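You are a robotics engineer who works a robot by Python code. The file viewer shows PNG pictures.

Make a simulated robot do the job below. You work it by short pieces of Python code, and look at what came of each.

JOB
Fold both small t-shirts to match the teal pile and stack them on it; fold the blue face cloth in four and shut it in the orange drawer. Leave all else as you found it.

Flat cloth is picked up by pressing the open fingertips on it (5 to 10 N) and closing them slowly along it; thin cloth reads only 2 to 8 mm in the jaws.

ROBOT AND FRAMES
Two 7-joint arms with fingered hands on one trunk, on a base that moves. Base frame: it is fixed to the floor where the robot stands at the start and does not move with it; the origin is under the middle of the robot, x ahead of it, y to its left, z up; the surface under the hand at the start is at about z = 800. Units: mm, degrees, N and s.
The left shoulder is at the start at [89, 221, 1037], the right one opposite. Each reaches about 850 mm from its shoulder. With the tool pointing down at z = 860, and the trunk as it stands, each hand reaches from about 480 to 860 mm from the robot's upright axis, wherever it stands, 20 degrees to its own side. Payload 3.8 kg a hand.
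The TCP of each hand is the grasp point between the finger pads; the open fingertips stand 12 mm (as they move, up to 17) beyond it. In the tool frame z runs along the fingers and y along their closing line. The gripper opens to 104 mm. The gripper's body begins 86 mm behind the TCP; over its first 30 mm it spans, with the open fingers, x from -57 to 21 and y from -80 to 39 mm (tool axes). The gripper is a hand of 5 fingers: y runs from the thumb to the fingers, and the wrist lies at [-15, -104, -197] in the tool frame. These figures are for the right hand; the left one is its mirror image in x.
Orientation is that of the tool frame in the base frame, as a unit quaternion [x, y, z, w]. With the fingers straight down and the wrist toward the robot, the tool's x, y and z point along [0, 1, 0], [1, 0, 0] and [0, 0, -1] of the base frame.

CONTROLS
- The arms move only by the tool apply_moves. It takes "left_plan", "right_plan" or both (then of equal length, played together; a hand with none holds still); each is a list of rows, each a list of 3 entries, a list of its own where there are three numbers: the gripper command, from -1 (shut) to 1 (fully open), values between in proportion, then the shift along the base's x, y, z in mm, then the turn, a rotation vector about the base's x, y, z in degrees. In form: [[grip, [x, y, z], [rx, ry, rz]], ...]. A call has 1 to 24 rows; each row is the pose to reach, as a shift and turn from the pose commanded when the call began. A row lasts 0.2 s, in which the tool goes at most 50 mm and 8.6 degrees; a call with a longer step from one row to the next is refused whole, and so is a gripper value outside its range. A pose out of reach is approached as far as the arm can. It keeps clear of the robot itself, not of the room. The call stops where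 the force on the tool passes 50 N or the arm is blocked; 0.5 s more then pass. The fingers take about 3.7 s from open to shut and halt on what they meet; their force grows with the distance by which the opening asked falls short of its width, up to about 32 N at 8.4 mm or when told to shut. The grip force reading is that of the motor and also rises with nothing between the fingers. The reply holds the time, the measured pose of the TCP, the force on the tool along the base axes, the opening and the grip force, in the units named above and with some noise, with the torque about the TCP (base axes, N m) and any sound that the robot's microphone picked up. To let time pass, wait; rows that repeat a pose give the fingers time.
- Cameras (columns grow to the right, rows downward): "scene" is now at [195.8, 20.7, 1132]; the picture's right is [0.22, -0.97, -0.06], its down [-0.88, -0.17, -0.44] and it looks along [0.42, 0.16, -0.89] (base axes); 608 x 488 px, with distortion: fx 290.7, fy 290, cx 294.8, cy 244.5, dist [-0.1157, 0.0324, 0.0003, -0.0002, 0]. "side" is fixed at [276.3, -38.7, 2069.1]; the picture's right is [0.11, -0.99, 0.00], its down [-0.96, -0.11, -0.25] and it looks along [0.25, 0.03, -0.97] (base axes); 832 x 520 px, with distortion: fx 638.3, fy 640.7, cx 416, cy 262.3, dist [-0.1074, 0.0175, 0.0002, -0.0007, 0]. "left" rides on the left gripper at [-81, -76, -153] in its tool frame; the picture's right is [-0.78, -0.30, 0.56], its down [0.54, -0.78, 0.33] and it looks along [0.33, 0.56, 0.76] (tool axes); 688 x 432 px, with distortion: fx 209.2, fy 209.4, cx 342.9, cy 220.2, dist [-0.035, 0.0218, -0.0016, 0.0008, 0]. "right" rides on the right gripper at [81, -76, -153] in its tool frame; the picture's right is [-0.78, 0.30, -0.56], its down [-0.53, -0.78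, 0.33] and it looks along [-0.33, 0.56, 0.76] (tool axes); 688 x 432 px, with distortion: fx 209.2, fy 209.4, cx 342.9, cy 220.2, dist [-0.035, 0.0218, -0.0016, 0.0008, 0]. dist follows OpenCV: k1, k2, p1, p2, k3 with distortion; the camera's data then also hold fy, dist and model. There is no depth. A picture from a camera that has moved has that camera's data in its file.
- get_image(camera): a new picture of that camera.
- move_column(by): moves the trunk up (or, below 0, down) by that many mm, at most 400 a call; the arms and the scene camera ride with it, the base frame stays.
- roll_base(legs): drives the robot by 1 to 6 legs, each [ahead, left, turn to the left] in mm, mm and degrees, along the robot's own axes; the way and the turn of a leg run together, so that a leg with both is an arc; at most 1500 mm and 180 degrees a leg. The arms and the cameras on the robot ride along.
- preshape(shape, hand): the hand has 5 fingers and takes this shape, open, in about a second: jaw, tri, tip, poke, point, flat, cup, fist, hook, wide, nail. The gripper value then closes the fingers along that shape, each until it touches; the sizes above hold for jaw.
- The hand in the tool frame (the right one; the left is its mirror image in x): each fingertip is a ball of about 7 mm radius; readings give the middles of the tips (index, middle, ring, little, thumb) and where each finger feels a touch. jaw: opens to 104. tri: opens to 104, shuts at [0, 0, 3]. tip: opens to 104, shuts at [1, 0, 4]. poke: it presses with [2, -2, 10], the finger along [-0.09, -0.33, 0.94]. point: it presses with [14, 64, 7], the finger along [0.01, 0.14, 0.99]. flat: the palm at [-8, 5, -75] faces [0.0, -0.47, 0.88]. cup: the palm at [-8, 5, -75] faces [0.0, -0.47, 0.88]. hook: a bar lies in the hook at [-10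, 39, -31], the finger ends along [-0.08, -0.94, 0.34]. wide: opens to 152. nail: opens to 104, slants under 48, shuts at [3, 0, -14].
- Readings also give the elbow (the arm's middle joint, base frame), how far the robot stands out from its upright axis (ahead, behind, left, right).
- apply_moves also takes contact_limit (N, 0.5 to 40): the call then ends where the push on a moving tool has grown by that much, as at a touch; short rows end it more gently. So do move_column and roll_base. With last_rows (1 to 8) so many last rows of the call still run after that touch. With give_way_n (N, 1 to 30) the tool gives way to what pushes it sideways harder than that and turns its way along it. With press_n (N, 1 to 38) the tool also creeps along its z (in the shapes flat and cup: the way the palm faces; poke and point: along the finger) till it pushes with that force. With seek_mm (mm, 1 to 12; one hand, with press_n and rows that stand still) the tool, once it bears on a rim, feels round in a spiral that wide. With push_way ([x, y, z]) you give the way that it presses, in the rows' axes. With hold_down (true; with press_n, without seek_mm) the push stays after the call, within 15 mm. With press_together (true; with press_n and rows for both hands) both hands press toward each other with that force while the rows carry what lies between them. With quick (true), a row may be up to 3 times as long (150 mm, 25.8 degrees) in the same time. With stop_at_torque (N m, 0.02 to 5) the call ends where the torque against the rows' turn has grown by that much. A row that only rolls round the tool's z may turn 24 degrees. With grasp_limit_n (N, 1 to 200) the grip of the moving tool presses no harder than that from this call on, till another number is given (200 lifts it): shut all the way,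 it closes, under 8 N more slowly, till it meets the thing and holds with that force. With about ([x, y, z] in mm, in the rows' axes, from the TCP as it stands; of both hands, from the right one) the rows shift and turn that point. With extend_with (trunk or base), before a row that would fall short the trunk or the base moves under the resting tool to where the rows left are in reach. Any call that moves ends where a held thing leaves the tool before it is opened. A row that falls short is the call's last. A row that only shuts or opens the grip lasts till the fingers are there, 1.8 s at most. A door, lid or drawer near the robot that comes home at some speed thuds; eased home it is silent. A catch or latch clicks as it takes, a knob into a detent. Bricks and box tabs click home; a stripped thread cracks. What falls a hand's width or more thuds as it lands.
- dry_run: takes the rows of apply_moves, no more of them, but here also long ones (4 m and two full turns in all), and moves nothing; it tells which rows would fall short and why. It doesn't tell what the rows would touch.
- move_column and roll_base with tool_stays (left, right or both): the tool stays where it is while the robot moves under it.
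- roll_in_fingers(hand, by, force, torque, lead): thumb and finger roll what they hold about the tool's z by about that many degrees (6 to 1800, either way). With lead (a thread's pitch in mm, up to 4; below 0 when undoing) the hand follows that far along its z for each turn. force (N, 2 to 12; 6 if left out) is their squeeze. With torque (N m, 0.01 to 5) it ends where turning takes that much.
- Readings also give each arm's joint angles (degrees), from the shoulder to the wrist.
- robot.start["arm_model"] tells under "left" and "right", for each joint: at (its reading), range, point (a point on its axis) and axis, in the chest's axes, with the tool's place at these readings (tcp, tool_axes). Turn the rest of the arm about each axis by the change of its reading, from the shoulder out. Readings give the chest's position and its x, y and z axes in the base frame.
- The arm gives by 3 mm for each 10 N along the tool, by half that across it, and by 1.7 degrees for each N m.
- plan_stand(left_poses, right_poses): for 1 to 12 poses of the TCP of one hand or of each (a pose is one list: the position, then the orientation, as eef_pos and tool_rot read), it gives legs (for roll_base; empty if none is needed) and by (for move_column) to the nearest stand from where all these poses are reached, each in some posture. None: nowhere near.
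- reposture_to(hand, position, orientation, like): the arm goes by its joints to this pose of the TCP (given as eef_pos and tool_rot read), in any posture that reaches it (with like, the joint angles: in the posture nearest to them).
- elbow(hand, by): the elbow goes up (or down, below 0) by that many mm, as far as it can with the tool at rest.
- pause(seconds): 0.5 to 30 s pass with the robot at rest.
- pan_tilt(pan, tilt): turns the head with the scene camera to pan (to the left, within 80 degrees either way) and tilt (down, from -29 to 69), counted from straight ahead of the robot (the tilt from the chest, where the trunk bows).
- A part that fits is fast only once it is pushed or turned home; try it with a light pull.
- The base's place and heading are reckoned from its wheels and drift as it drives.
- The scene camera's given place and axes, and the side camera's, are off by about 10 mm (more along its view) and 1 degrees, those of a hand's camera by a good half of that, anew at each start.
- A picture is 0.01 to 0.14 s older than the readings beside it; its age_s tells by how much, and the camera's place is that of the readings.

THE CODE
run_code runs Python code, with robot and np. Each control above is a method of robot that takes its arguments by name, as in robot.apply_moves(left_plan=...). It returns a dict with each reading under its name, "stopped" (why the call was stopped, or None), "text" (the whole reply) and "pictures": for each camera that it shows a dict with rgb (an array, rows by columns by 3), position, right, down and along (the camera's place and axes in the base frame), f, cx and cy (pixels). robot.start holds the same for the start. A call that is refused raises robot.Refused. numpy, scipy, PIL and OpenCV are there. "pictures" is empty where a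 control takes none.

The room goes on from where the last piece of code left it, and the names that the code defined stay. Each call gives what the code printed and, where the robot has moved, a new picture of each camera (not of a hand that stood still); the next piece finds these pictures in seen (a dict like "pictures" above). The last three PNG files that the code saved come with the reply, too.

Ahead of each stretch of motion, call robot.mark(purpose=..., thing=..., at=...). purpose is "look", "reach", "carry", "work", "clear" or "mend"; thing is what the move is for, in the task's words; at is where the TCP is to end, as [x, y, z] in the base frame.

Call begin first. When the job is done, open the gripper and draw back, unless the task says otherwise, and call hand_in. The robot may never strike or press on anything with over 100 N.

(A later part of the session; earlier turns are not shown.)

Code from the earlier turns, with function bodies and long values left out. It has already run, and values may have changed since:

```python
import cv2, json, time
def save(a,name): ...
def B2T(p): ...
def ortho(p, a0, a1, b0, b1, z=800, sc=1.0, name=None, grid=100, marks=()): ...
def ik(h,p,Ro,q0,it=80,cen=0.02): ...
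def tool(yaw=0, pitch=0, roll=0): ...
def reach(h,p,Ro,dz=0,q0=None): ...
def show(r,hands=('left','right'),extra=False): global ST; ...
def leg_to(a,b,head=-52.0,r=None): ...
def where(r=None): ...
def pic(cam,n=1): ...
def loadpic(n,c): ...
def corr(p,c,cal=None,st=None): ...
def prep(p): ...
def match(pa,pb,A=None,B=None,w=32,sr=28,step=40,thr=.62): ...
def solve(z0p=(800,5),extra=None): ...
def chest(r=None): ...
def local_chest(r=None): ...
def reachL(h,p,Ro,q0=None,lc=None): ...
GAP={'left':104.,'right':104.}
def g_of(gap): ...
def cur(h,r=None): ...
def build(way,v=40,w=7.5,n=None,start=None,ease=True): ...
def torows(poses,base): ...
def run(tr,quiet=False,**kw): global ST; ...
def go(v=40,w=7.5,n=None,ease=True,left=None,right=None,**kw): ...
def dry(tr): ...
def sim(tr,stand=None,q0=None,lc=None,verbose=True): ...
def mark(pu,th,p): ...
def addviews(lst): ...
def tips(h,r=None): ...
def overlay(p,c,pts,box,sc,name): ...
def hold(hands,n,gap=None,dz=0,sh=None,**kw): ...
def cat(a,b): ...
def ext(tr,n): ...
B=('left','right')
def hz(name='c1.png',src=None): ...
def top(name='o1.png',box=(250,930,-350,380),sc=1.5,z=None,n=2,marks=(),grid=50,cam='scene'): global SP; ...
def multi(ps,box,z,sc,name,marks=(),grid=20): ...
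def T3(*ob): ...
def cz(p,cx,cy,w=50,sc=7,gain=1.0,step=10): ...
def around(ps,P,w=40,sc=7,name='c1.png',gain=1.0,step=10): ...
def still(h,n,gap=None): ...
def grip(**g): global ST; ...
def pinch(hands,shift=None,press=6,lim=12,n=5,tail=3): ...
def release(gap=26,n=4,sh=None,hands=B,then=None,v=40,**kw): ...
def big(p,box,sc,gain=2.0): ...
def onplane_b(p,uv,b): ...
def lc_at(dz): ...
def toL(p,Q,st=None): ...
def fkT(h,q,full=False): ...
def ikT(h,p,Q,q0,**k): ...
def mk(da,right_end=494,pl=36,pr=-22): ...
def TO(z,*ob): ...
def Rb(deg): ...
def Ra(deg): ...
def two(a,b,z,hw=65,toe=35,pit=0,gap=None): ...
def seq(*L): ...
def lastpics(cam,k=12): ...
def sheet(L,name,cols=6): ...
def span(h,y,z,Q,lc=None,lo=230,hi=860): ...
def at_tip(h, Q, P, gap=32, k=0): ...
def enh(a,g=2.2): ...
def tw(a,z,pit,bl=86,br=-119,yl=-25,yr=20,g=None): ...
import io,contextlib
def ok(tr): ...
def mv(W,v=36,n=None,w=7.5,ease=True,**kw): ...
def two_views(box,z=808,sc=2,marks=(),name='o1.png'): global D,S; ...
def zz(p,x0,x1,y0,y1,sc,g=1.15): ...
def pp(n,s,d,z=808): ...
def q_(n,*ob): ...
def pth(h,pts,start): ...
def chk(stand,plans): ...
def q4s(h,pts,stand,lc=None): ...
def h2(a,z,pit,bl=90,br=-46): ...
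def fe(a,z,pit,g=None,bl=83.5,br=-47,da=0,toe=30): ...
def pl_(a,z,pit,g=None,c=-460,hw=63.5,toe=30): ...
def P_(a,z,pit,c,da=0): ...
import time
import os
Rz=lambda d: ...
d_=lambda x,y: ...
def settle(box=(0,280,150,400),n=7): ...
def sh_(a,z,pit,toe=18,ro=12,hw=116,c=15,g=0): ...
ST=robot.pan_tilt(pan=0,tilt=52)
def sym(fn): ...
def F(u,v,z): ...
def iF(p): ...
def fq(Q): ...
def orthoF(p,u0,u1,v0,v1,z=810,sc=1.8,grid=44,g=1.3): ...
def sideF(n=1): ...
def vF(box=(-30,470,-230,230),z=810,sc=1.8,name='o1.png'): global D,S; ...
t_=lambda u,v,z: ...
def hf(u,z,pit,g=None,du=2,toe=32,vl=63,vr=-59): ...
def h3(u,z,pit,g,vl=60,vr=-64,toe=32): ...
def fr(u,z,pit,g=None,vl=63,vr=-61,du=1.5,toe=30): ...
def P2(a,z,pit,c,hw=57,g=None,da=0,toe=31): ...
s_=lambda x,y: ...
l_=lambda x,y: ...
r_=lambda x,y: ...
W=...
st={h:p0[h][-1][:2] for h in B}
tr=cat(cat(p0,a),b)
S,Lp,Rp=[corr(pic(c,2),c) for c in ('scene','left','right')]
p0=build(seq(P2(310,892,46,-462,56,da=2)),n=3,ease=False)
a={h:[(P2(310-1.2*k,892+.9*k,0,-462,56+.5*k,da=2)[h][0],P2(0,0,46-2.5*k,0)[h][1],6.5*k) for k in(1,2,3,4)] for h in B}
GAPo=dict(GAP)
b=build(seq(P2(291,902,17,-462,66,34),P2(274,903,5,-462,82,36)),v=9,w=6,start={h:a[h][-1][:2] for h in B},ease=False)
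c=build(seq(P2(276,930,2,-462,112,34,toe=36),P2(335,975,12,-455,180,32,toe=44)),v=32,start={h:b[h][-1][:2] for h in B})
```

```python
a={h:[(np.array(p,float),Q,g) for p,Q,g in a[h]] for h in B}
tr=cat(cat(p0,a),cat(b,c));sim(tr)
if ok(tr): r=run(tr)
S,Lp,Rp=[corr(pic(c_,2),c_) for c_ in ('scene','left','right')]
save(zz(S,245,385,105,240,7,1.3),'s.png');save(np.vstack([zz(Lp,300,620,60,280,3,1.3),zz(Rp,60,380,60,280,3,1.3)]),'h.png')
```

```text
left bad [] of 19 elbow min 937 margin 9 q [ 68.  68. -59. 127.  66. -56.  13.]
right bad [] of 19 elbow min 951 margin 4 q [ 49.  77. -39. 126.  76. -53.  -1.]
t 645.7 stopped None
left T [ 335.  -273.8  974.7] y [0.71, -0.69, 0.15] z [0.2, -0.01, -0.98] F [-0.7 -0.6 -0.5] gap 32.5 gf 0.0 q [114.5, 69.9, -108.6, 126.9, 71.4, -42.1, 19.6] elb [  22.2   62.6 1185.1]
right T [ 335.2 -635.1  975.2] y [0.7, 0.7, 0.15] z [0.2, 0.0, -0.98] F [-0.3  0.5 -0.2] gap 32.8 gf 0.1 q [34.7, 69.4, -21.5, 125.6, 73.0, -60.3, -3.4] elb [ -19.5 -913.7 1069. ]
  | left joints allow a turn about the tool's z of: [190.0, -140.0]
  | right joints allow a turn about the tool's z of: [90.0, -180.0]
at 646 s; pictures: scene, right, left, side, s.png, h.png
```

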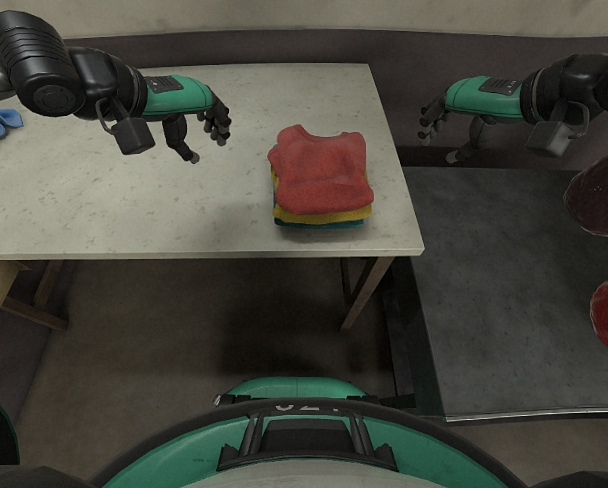

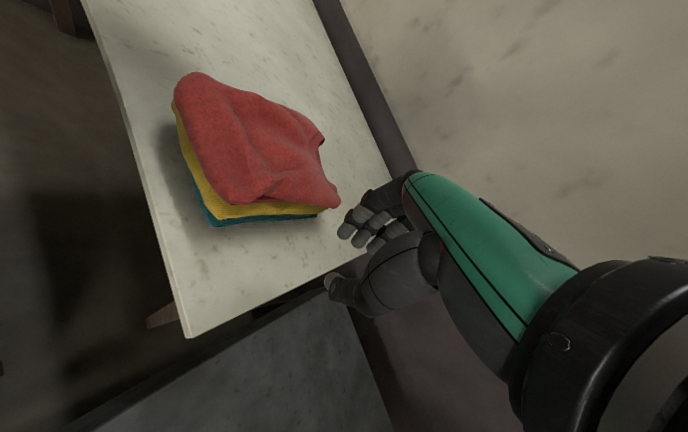

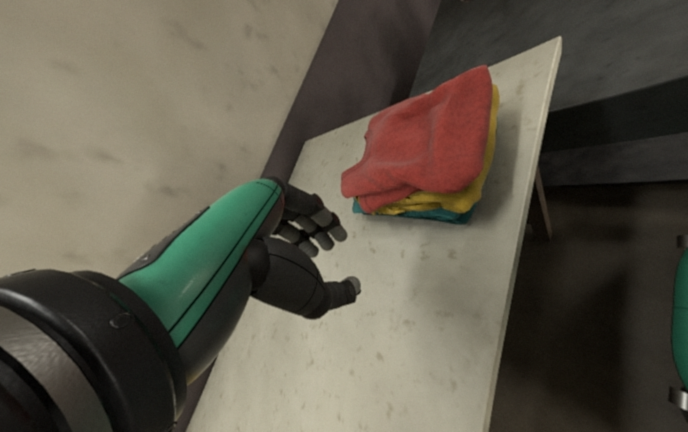

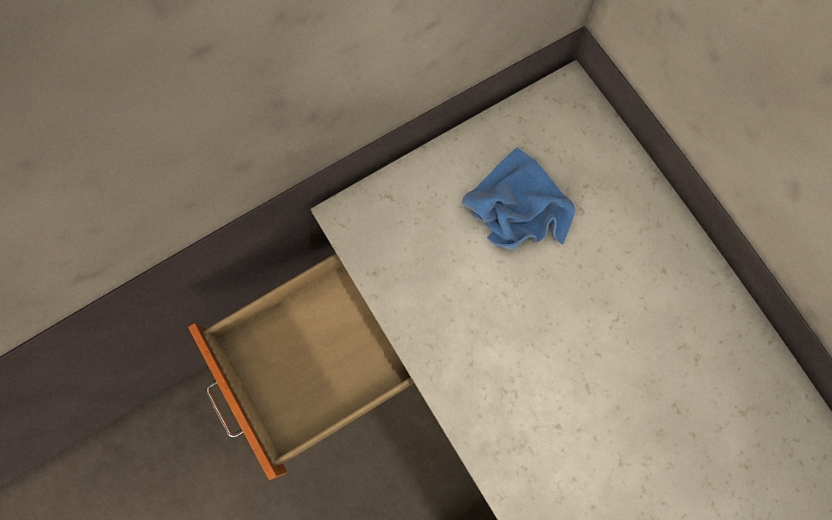

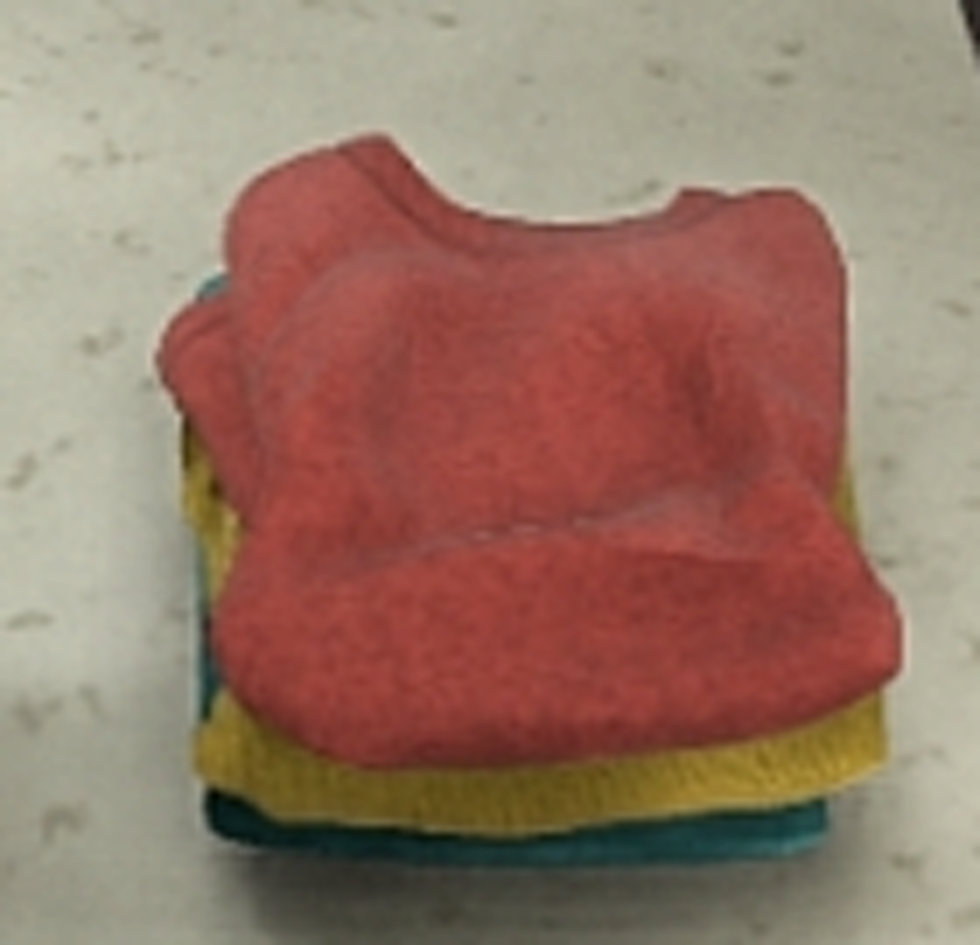

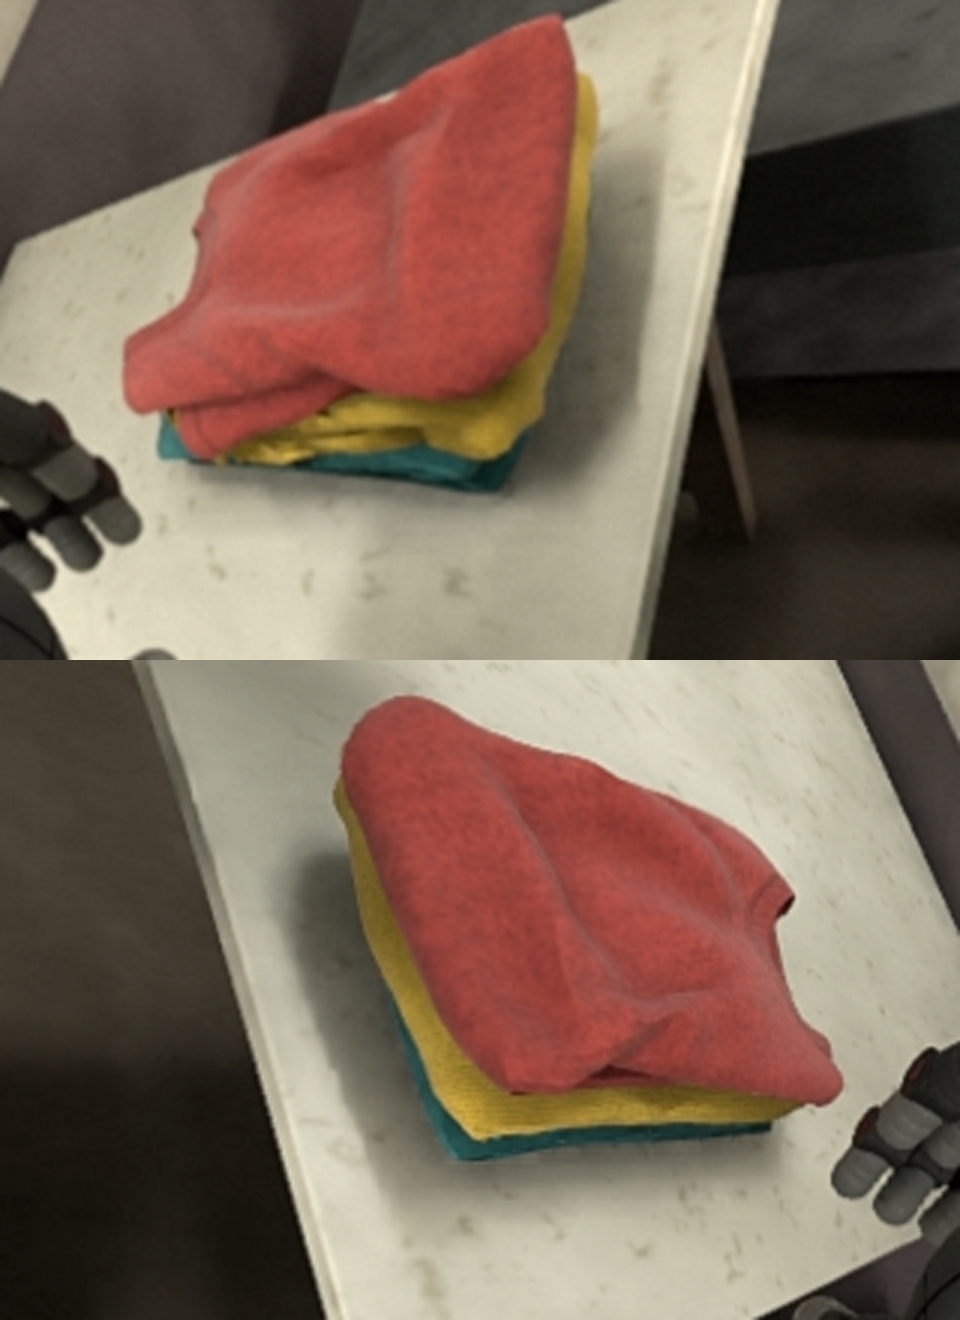

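```python
s_=lambda x,y:(S,(245+x/7-.43,105+y/7-.43));l_=lambda x,y:(Lp,(300+x/3-.33,60+y/3-.33));r_=lambda x,y:(Rp,(60+x/3-.33,60+(y-660)/3-.33))
q_('red fold R',s_(897,665),l_(555,16),r_(520,1090))
q_('red fold L',s_(218,640),l_(480,388),r_(405,697))
q_('red collar L',s_(380,135),r_(793,898),l_(128,345))
q_('red collar R',s_(688,190),l_(195,235))
q_('red shoulder R',s_(810,195),r_(838,1090))
q_('red hem L',s_(160,358),l_(205,457))
q_('yel fold R',s_(885,760),l_(590,76),r_(478,1138))
q_('yel fold L',s_(198,768),l_(505,452))
q_('teal fold R',s_(822,838),r_(455,1158))
q_('teal fold L',s_(212,832),l_(500,488))
q_('teal far L',s_(205,285),l_(162,455))
q_('ridge',s_(540,528),l_(395,215),r_(555,885))
```

```text
red fold R [ 297.5 -544.2  894.7] [2.8, 3.3, 1.1]
red fold L [ 292.6 -382.4  898.1] [3.5, 5.7, 3.4]
red collar L [ 504.8 -417.2  886.7] [0.7, 2.0, 2.6]
red collar R [ 509.5 -512.3  866.5] [1.9, 1.9]
red shoulder R [ 490.  -546.1  876. ] [1.9, 1.9]
red hem L [ 425.9 -355.7  870.1] [1.3, 1.3]
yel fold R [ 294.1 -547.8  859.6] [1.4, 2.2, 1.1]
yel fold L [ 287.1 -374.   860.8] [0.8, 0.8]
teal fold R [ 299.5 -540.1  814.7] [0.1, 0.1]
teal fold L [ 302.3 -374.7  813.2] [2.3, 2.3]
teal far L [ 490.9 -363.1  842.1] [1.7, 1.7]
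ridge [ 333.5 -458.2  900.8] [2.0, 4.4, 2.5]
at 646 s; pictures: none, as the robot has not moved
```

```python
QL=tool(-84,22);QR=tool(84,22)
tl=lambda b_,z:(at_tip('left',QL,[420,b_,z],30,1),QL,30);tr_=lambda b_,z:(at_tip('right',QR,[415,b_,z],30,1),QR,30)
GAPo=dict(GAP)
a=build(dict(left=[tl(-322,895),tl(-338,871)],right=[tr_(-585,900),tr_(-561,878)]),v=30)
GAP.update(left=30,right=30)
b=build(dict(left=[tl(-356,873),tl(-376,877)],right=[tr_(-555,877),tr_(-554,877)]),v=8,start={h:a[h][-1][:2] for h in B},ease=False)
c=build(dict(left=[tl(-350,884),([380,-300,950],tool(-70,10),30)],right=[tr_(-578,884),([380,-615,965],tool(65,10),30)]),v=28,start={h:b[h][-1][:2] for h in B});GAP.update(GAPo)
tr=cat(cat(a,b),c);sim(tr)
if ok(tr):
    mark('work','red t-shirt on the pile (tuck in the hem corner)',tl(-376,877)[0]);r=run(cat(a,b),quiet=True)
    if not r['stopped']:
        mark('clear','pile of t-shirts',[380,-300,950]);r=run(c)
S,Lp,Rp=[corr(pic(c_,2),c_) for c_ in ('scene','left','right')]
save(zz(S,245,385,105,240,7,1.3),'s.png')
```

```text
left bad [] of 19 elbow min 983 margin 20 q [ 56.  46. -40.  99.  90. -70. -35.]
right bad [] of 19 elbow min 988 margin 22 q [ 51.  54. -31. 100.  94. -72. -36.]
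t 650.7 stopped None
left T [ 379.4 -300.2  949.5] y [0.34, -0.93, 0.18] z [0.06, -0.17, -0.98] F [-1.5 -0.8 -0.3] gap 30.0 gf 0.0 q [103.6, 56.6, -102.6, 98.8, 123.6, -43.2, -44.4] elb [  82.9   26.7 1168.9]
right T [ 379.5 -615.3  964.6] y [0.42, 0.89, 0.17] z [0.07, 0.16, -0.98] F [-0.3  1.  -0.1] gap 31.6 gf 0.0 q [49.2, 52.8, -29.2, 100.2, 92.3, -72.9, -35.5] elb [  48.2 -867.6 1033. ]
  | left joints allow a turn about the tool's z of: [140.0, -20.0]
  | right joints allow a turn about the tool's z of: [190.0, -140.0]
at 651 s; pictures: scene, right, left, side, s.png
```

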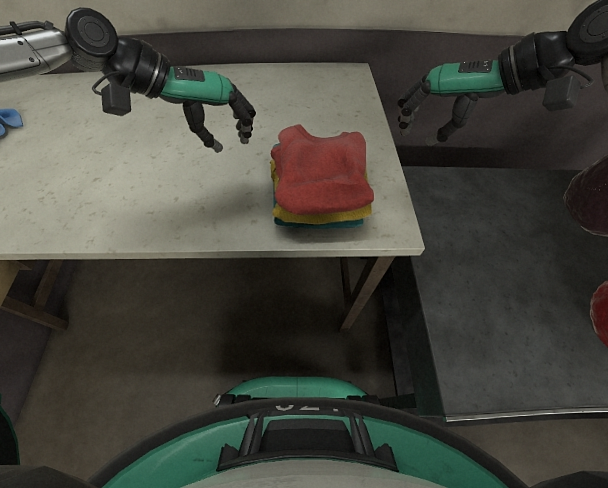

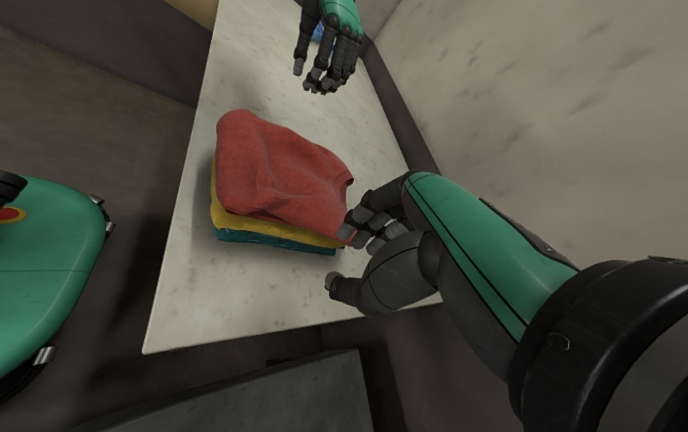

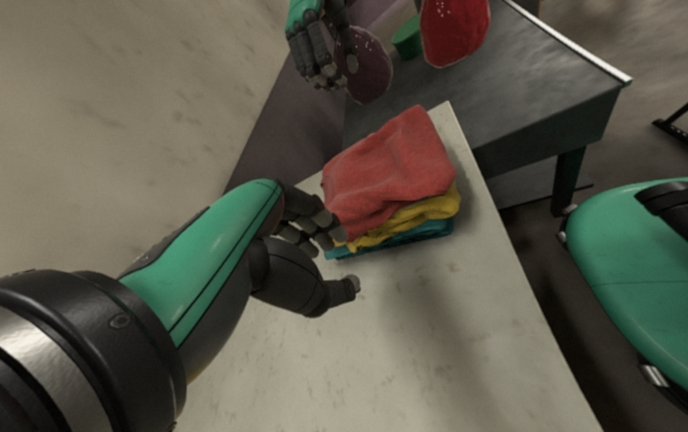

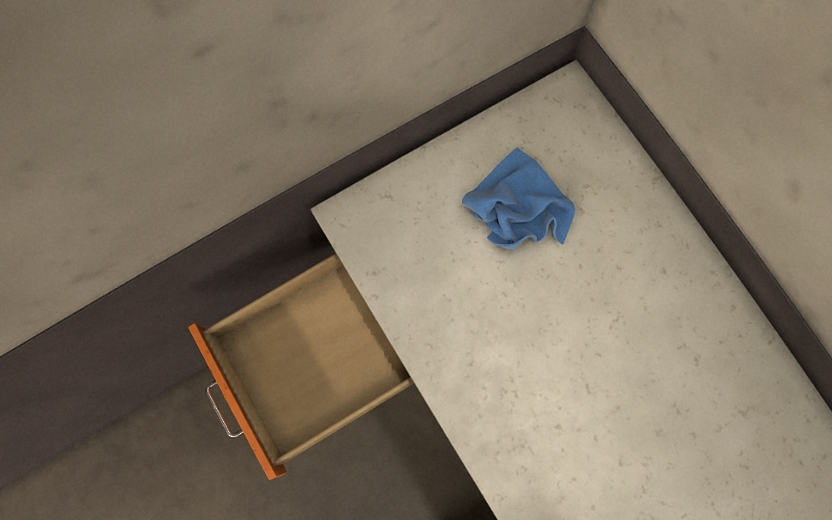

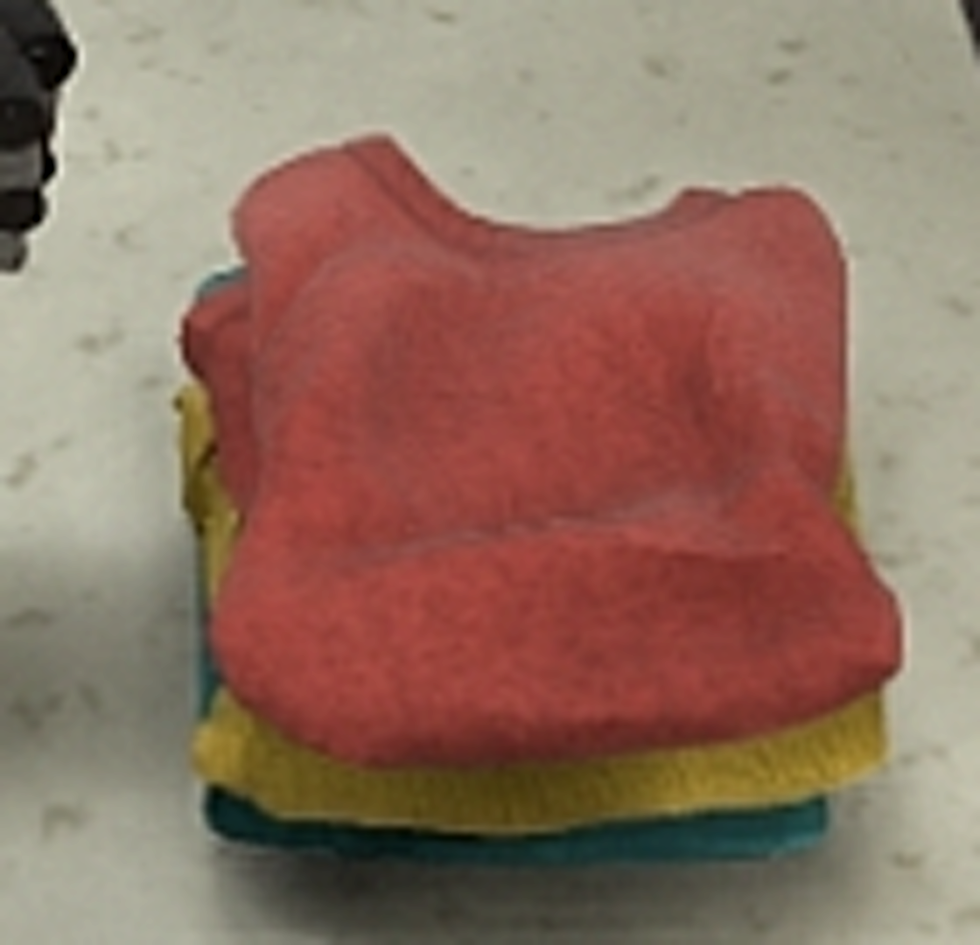

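```python
print(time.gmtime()[3:5])
D=corr(pic('side',5),'side')
save(zz(D,450,590,135,265,8,1.5),'s.png')
im=ortho(D,490,780,310,620,z=812,sc=3.4,grid=50);save(np.clip(im*1.4,0,255).astype(np.uint8),'o1.png')
save(zz(loadpic(0,'scene'),415,580,35,135,7,1.6),'h.png')
```

```text
(20, 27)
at 651 s; pictures: s.png, o1.png, h.png
```

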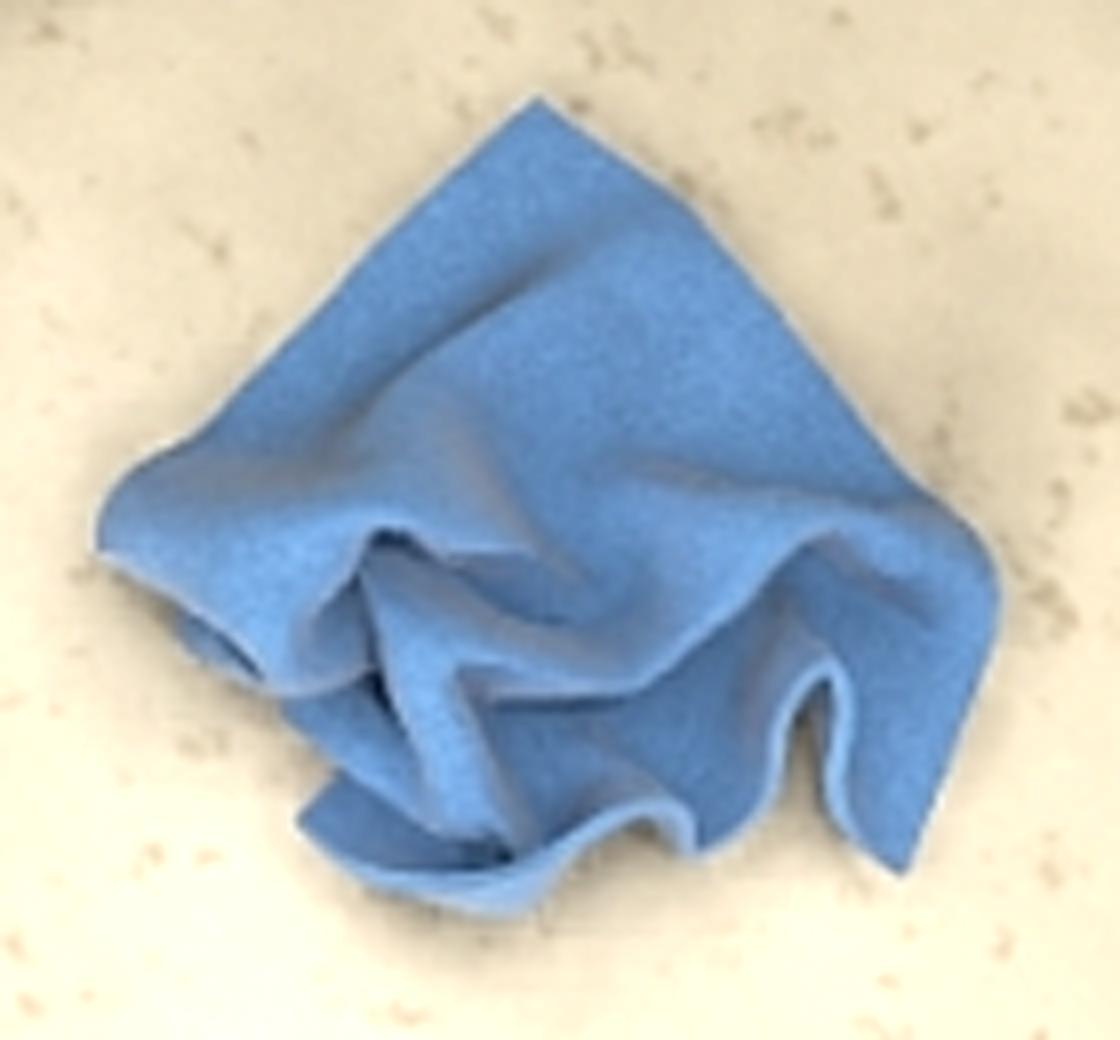

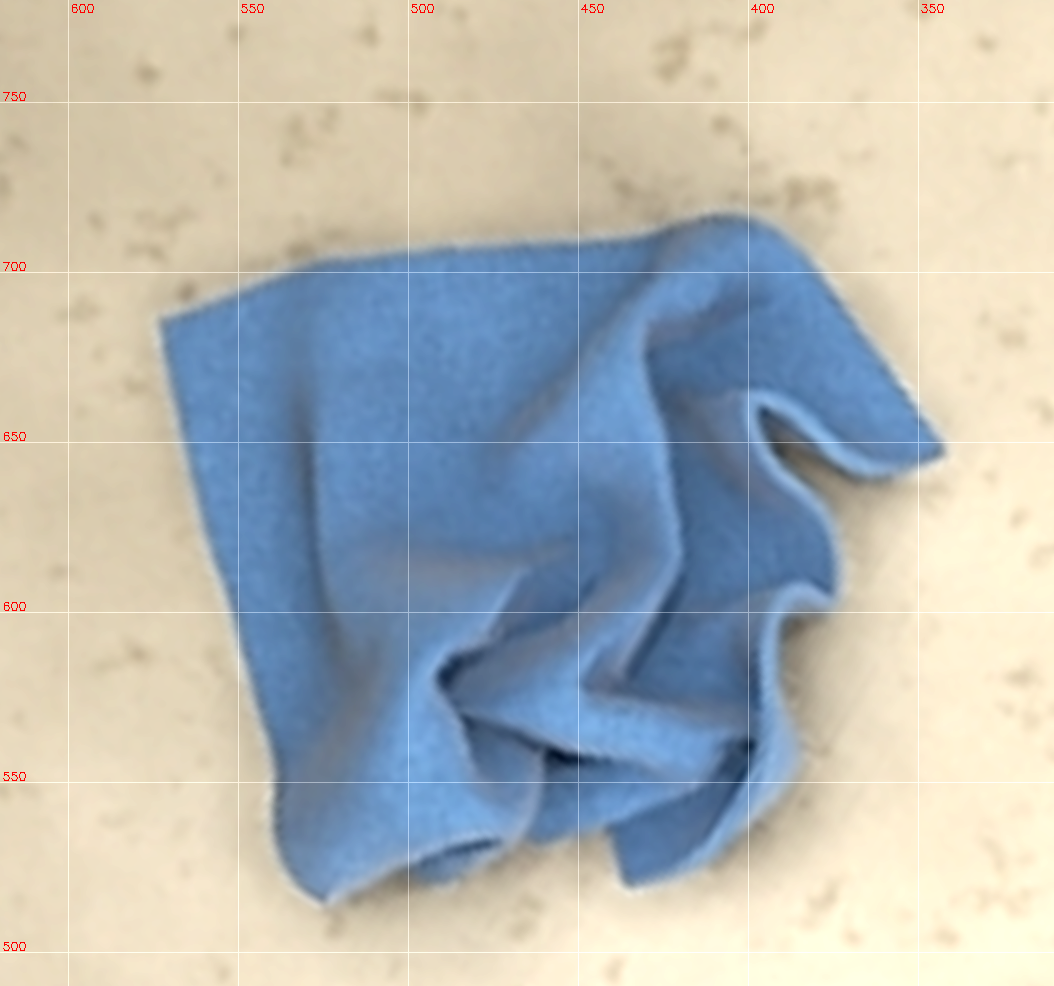

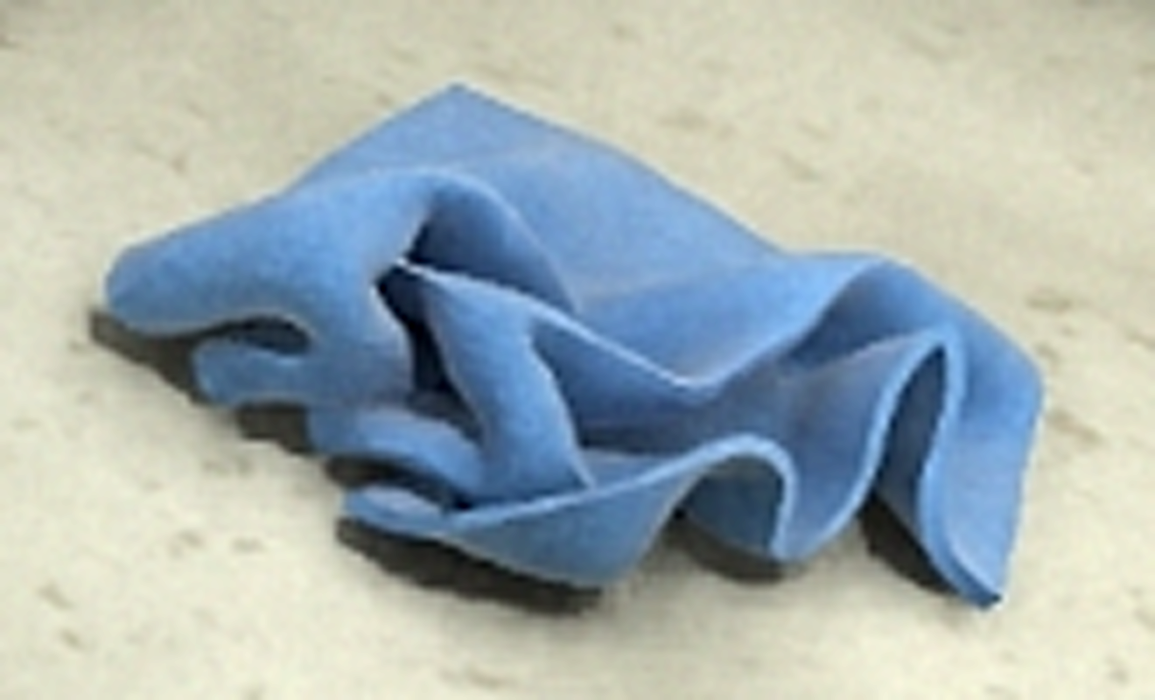

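```python
p0=corr(loadpic(0,'scene'),'scene');print(B2T(p0['position']))
save(np.hstack([zz(p0,85,400,110,400,3,1.5),zz(D,180,430,240,490,3.48,1.4)]),'h.png')
for sp in (130,115,100):
  for (yl,yr) in ((-90,70),(-80,80),(-95,85)):
    for tilt in (0,-30):
        W=dict(left=[([330,-330,1050],tool(yl),0),([330,-424,1050],Ra(tilt)@tool(yl),0)],right=[([330+sp,-560,1050],tool(yr),0),([330+sp,-424,1050],Ra(tilt)@tool(yr),0)])
        with contextlib.redirect_stdout(io.StringIO()): d=dry(build(W))
        print(sp,yl,yr,tilt,d['text'].split('\n')[0][:170])
```

```text
[  96.7  163.4 1140.8]
130 -90 70 0 every row is in reach
130 -90 70 -30 every row is in reach
130 -80 80 0 every row is in reach
130 -80 80 -30 every row is in reach
130 -95 85 0 every row is in reach
130 -95 85 -30 every row is in reach
115 -90 70 0 every row is in reach
115 -90 70 -30 every row is in reach
115 -80 80 0 every row is in reach
115 -80 80 -30 every row is in reach
115 -95 85 0 every row is in reach
115 -95 85 -30 every row is in reach
100 -90 70 0 every row is in reach
100 -90 70 -30 every row is in reach
100 -80 80 0 every row is in reach
100 -80 80 -30 every row is in reach
100 -95 85 0 every row is in reach
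100 -95 85 -30 every row is in reach
at 651 s; pictures: scene, side, h.png
```

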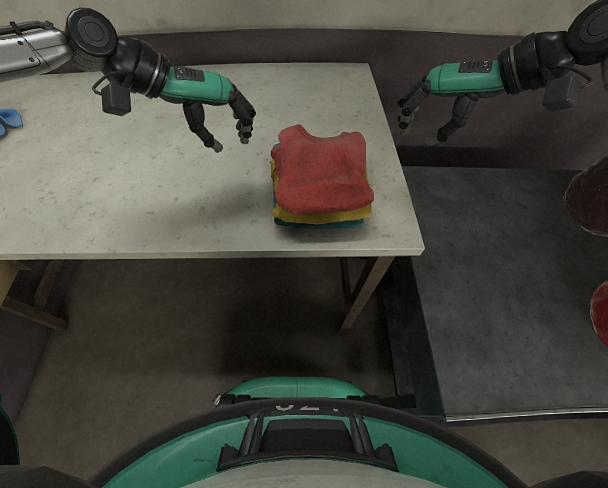

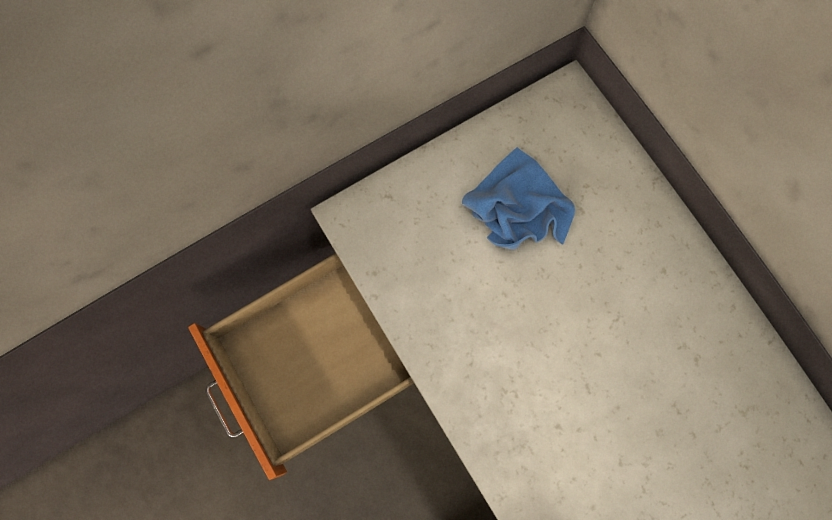

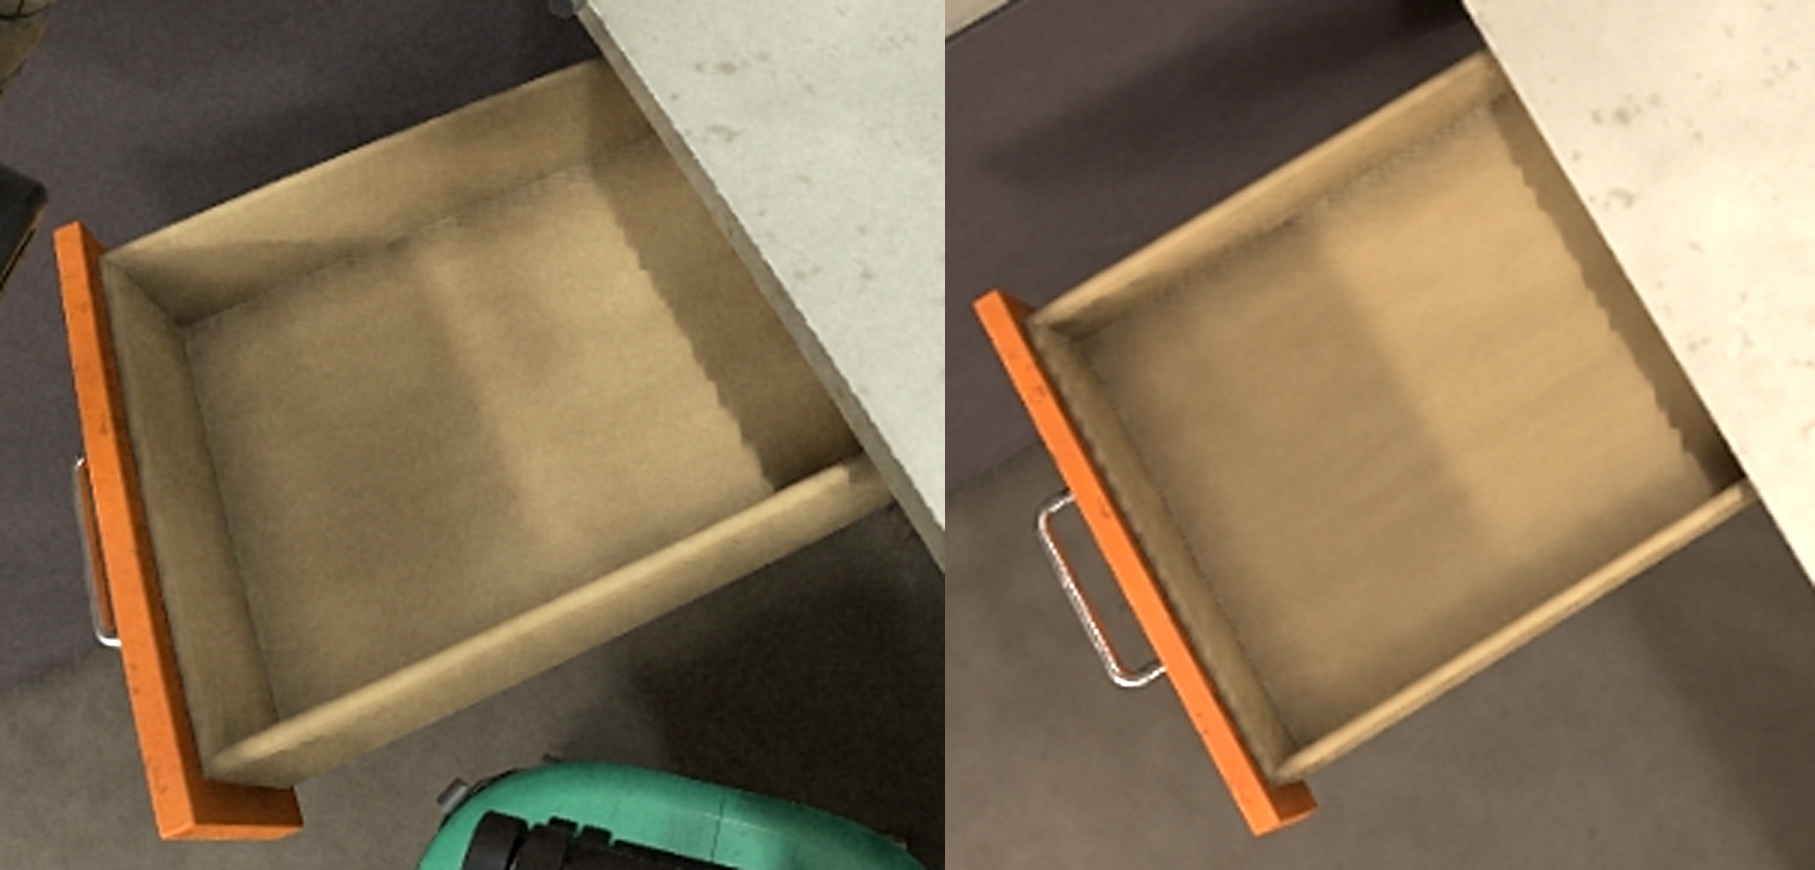

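```python
a_=lambda x,y:(p0,(85+x/3-.33,110+y/3-.33));d_=lambda x,y:(D,(180+(x-945)/3.48-.36,240+y/3.48-.36))
q_('front top L outer',a_(54,230),d_(974,303));q_('front top R outer',a_(162,838),d_(1259,835));q_('front top R inner',a_(192,828),d_(1280,822));q_('front bottom R inner',a_(301,826),d_(1317,806))
q_('box top L',a_(101,258),d_(1027,320));q_('box top R',a_(205,779),d_(1277,783));q_('floor L',a_(186,328),d_(1080,338))
q_('handle L',a_(78,468),d_(1042,520));q_('handle R',a_(103,636),d_(1122,680))
for W in [dict(left=[([400,-330,1050],tool(0),0),([400,-424+50,1050],tool(0),0)],right=[([400,-560,1050],tool(0),0),([400,-424-50,1050],tool(0),0)]),
          dict(left=[([330,-330,1050],tool(-90),0),([330,-424,1050],tool(-90),0)],right=[([380,-560,1050],tool(80),0),([380,-424,1050],tool(80),0)])]:
    with contextlib.redirect_stdout(io.StringIO()): d=dry(build(W))
    print(d['text'][:300])
print([l for l in ST['text'].split('\n') if l.startswith(('stands','trunk','chest','robot x'))])
```

```text
front top L outer [-108.9  602.6  769.4] [0.4, 0.4]
front top R outer [-102.6  244.7  776. ] [0.0, 0.0]
front top R inner [-89.3 244.3 775.4] [0.8, 0.8]
front bottom R inner [-89.8 246.5 663.4] [0.6, 0.6]
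box top L [-89.3 580.8 755.1] [1.2, 1.2]
box top R [-83.1 263.9 766.5] [1.7, 1.7]
floor L [-81.6 578.4 670.3] [0.4, 0.4]
handle L [-147.2  479.   708.9] [1.2, 1.2]
handle R [-145.9  368.6  715.1] [0.1, 0.1]
every row is in reach
left fingertips at the last pose, as now bent (base frame): [[-40.0, -567.0, 1047.0], [-26.0, -557.0, 1047.0], [-12.0, -547.0, 1050.0], [0.0, -540.0, 1063.0], [-62.0, -528.0, 1048.0]]
right fingertips at the last pose, as now bent (base frame): [[-109.0, -620.0, 1047.0], [-122.
every row is in reach
left fingertips at the last pose, as now bent (base frame): [[-152.0, -531.0, 1047.0], [-141.0, -544.0, 1047.0], [-132.0, -558.0, 1050.0], [-125.0, -570.0, 1063.0], [-113.0, -508.0, 1048.0]]
right fingertips at the last pose, as now bent (base frame): [[-83.0, -544.0, 1047.0], 
['trunk travel left (down, up): [-235.0, 222.0]', 'robot x, y, heading: [-423.5, -146.4, -51.9]', 'stands out: [590.0, 390.0, 520.0, 520.0]', 'chest position: [-418.6, -151.9, 1161.1]', 'chest axes: [[0.6147, -0.7777, -0.1313], [0.7845, 0.6201, 0.0001], [0.0814, -0.103, 0.9913]]']
at 651 s; pictures: scene, side
```

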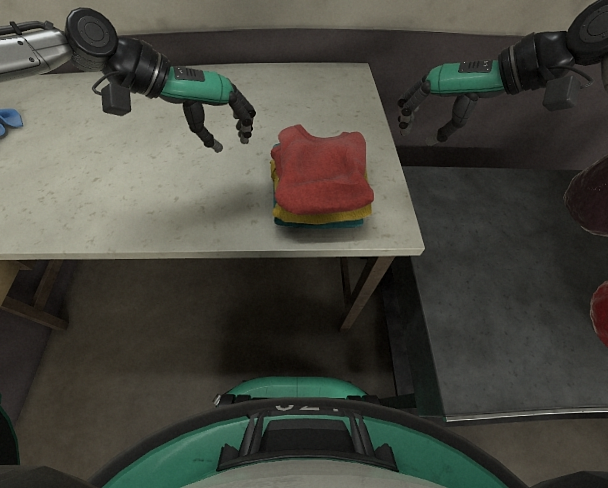

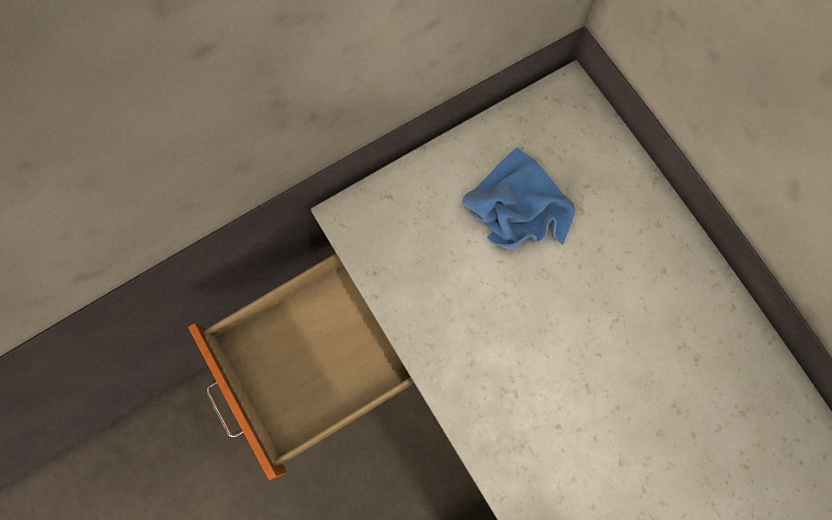

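```python
def findpic(cam,pos):
    best=[]
    for f in os.listdir('pics'):
        if f.endswith(cam+'.json'):
            n=int(f.split('_')[0])
            if n>1000:
                d=json.load(open('pics/'+f));best.append((np.linalg.norm(B2T(d['position'])-pos),n))
    return sorted(best)[0]
nl=findpic('left',np.array([389.5,305.2,919.4])+Rb(-4)@tool(-68)@[-81,-76,-153]);nr=findpic('right',np.array([388.9,-274.4,919.8])+Rb(-4)@tool(68)@[81,-76,-153]);print(nl,nr)
La=corr(loadpic(nl[1],'left'),'left');Ra_=corr(loadpic(nr[1],'right'),'right')
save(np.hstack([zz(La,430,688,0,280,3.2,3.0),zz(Ra_,0,258,0,280,3.2,3.0)]),'h.png')
```

```text
(np.float64(2.234864014207768), 1018) (np.float64(0.6619953793443374), 1018)
at 651 s; pictures: h.png
```

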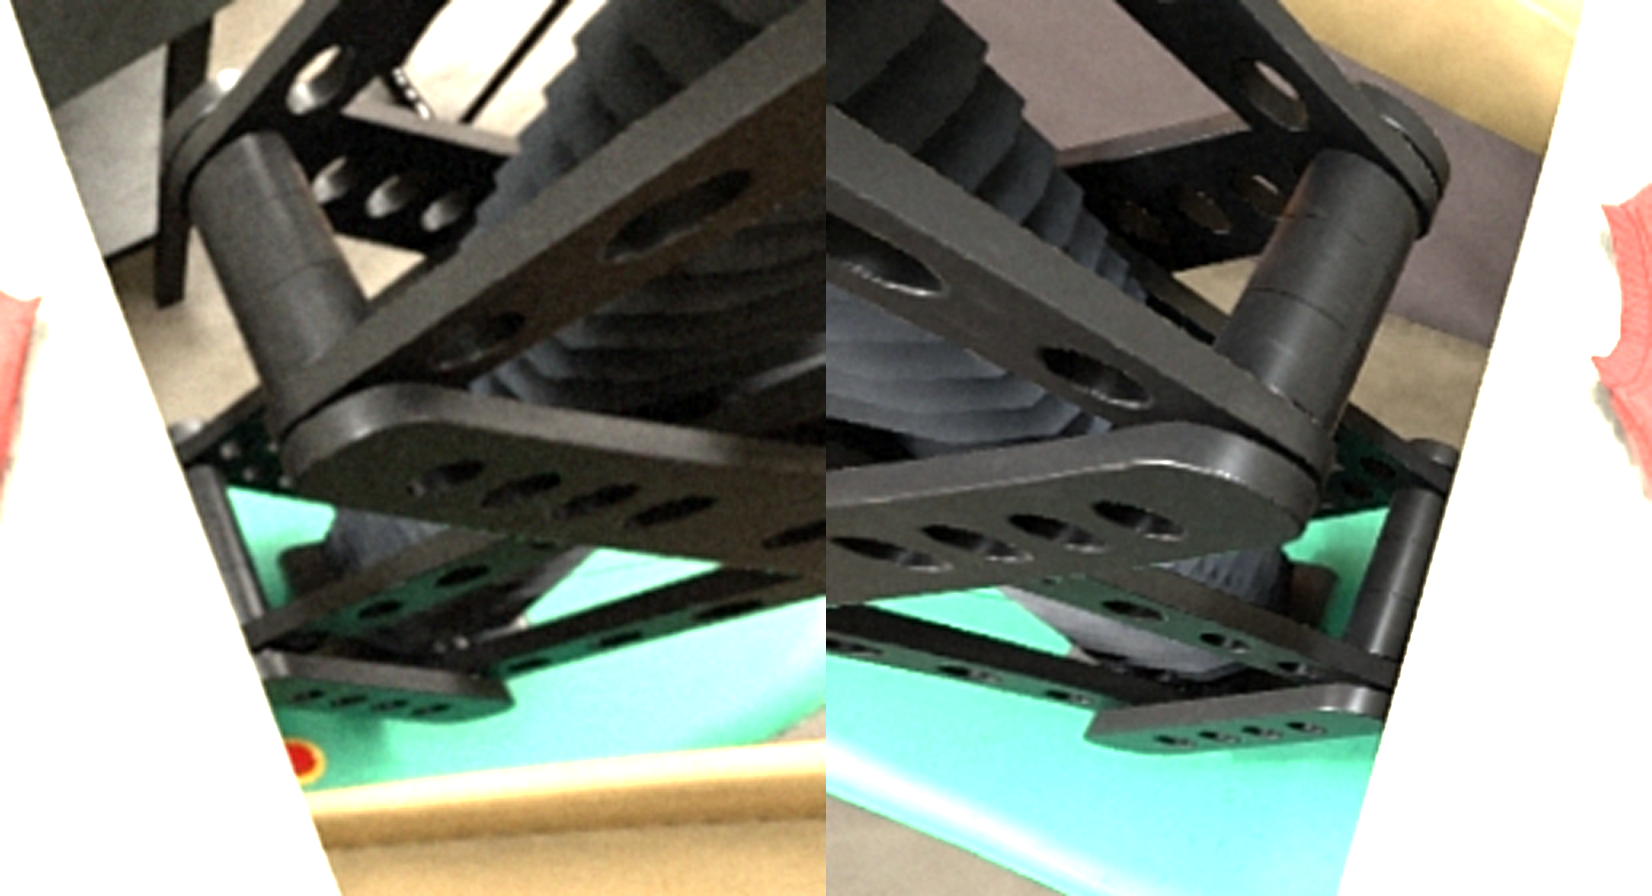

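```python
import inspect
D=corr(pic('side',4),'side');S=corr(pic('scene',2),'scene')
save(cv2.resize(D['rgb'],None,fx=1.6,fy=1.6,interpolation=cv2.INTER_CUBIC),'c1.png')
im=ortho(D,380,860,220,720,z=808,sc=2.2,grid=50);save(im,'o1.png')
save(cv2.resize(S['rgb'],None,fx=1.6,fy=1.6,interpolation=cv2.INTER_CUBIC),'c2.png')
print(where(),ST['text'])
```

```text
[-145.4 -423.9    0.1] t: 650.7
left_eef_pos: [-3.0, -483.8, 949.5]
left_tool_rot: [0.957, -0.275, -0.026, 0.085]
left_ft_force: [-1.5, 0.7, -0.3]
left_ft_torque: [-0.06, -0.16, 0.14]
left_finger_gap: 30.0
left_finger_force: 0.0
left_shape: jaw
left_fingertips: [[-5.9, 22.6, 3.8], [11.4, 22.2, 4.2], [28.2, 22.8, 1.2], [42.6, 24.5, -12.4], [0.3, -23.3, 2.6]]
left_joint angles: [103.6, 56.6, -102.6, 98.8, 123.6, -43.2, -44.4]
left_elbow: [72.1, -48.9, 1168.9]
right_eef_pos: [-251.2, -677.9, 964.6]
right_tool_rot: [0.622, 0.778, 0.069, 0.053]
right_ft_force: [0.6, 0.8, -0.1]
right_ft_torque: [-0.01, 0.01, -0.02]
right_finger_gap: 31.6
right_finger_force: 0.0
right_shape: jaw
right_fingertips: [[6.0, 21.5, 4.2], [-11.3, 21.4, 4.2], [-26.8, 23.0, -0.5], [-43.1, 24.3, -12.3], [-0.1, -22.9, 3.0]]
right_joint angles: [49.2, 52.8, -29.2, 100.2, 92.3, -72.9, -35.5]
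right_elbow: [-654.0, -572.1, 1033.0]
left joints allow a turn about the tool's z of: [140.0, -20.0]
right joints allow a turn about the tool's z of: [190.0, -140.0]
trunk travel left (down, up): [-235.0, 222.0]
robot x, y, heading: [-423.5, -146.4, -51.9]
stands out: [590.0, 390.0, 520.0, 520.0]
chest position: [-418.6, -151.9, 1161.1]
chest axes: [[0.6147, -0.7777, -0.1313], [0.7845, 0.6201, 0.0001], [0.0814, -0.103, 0.9913]]
head pan, tilt: [0.1, 52.0]
at 651 s; pictures: c1.png, o1.png, c2.png
```

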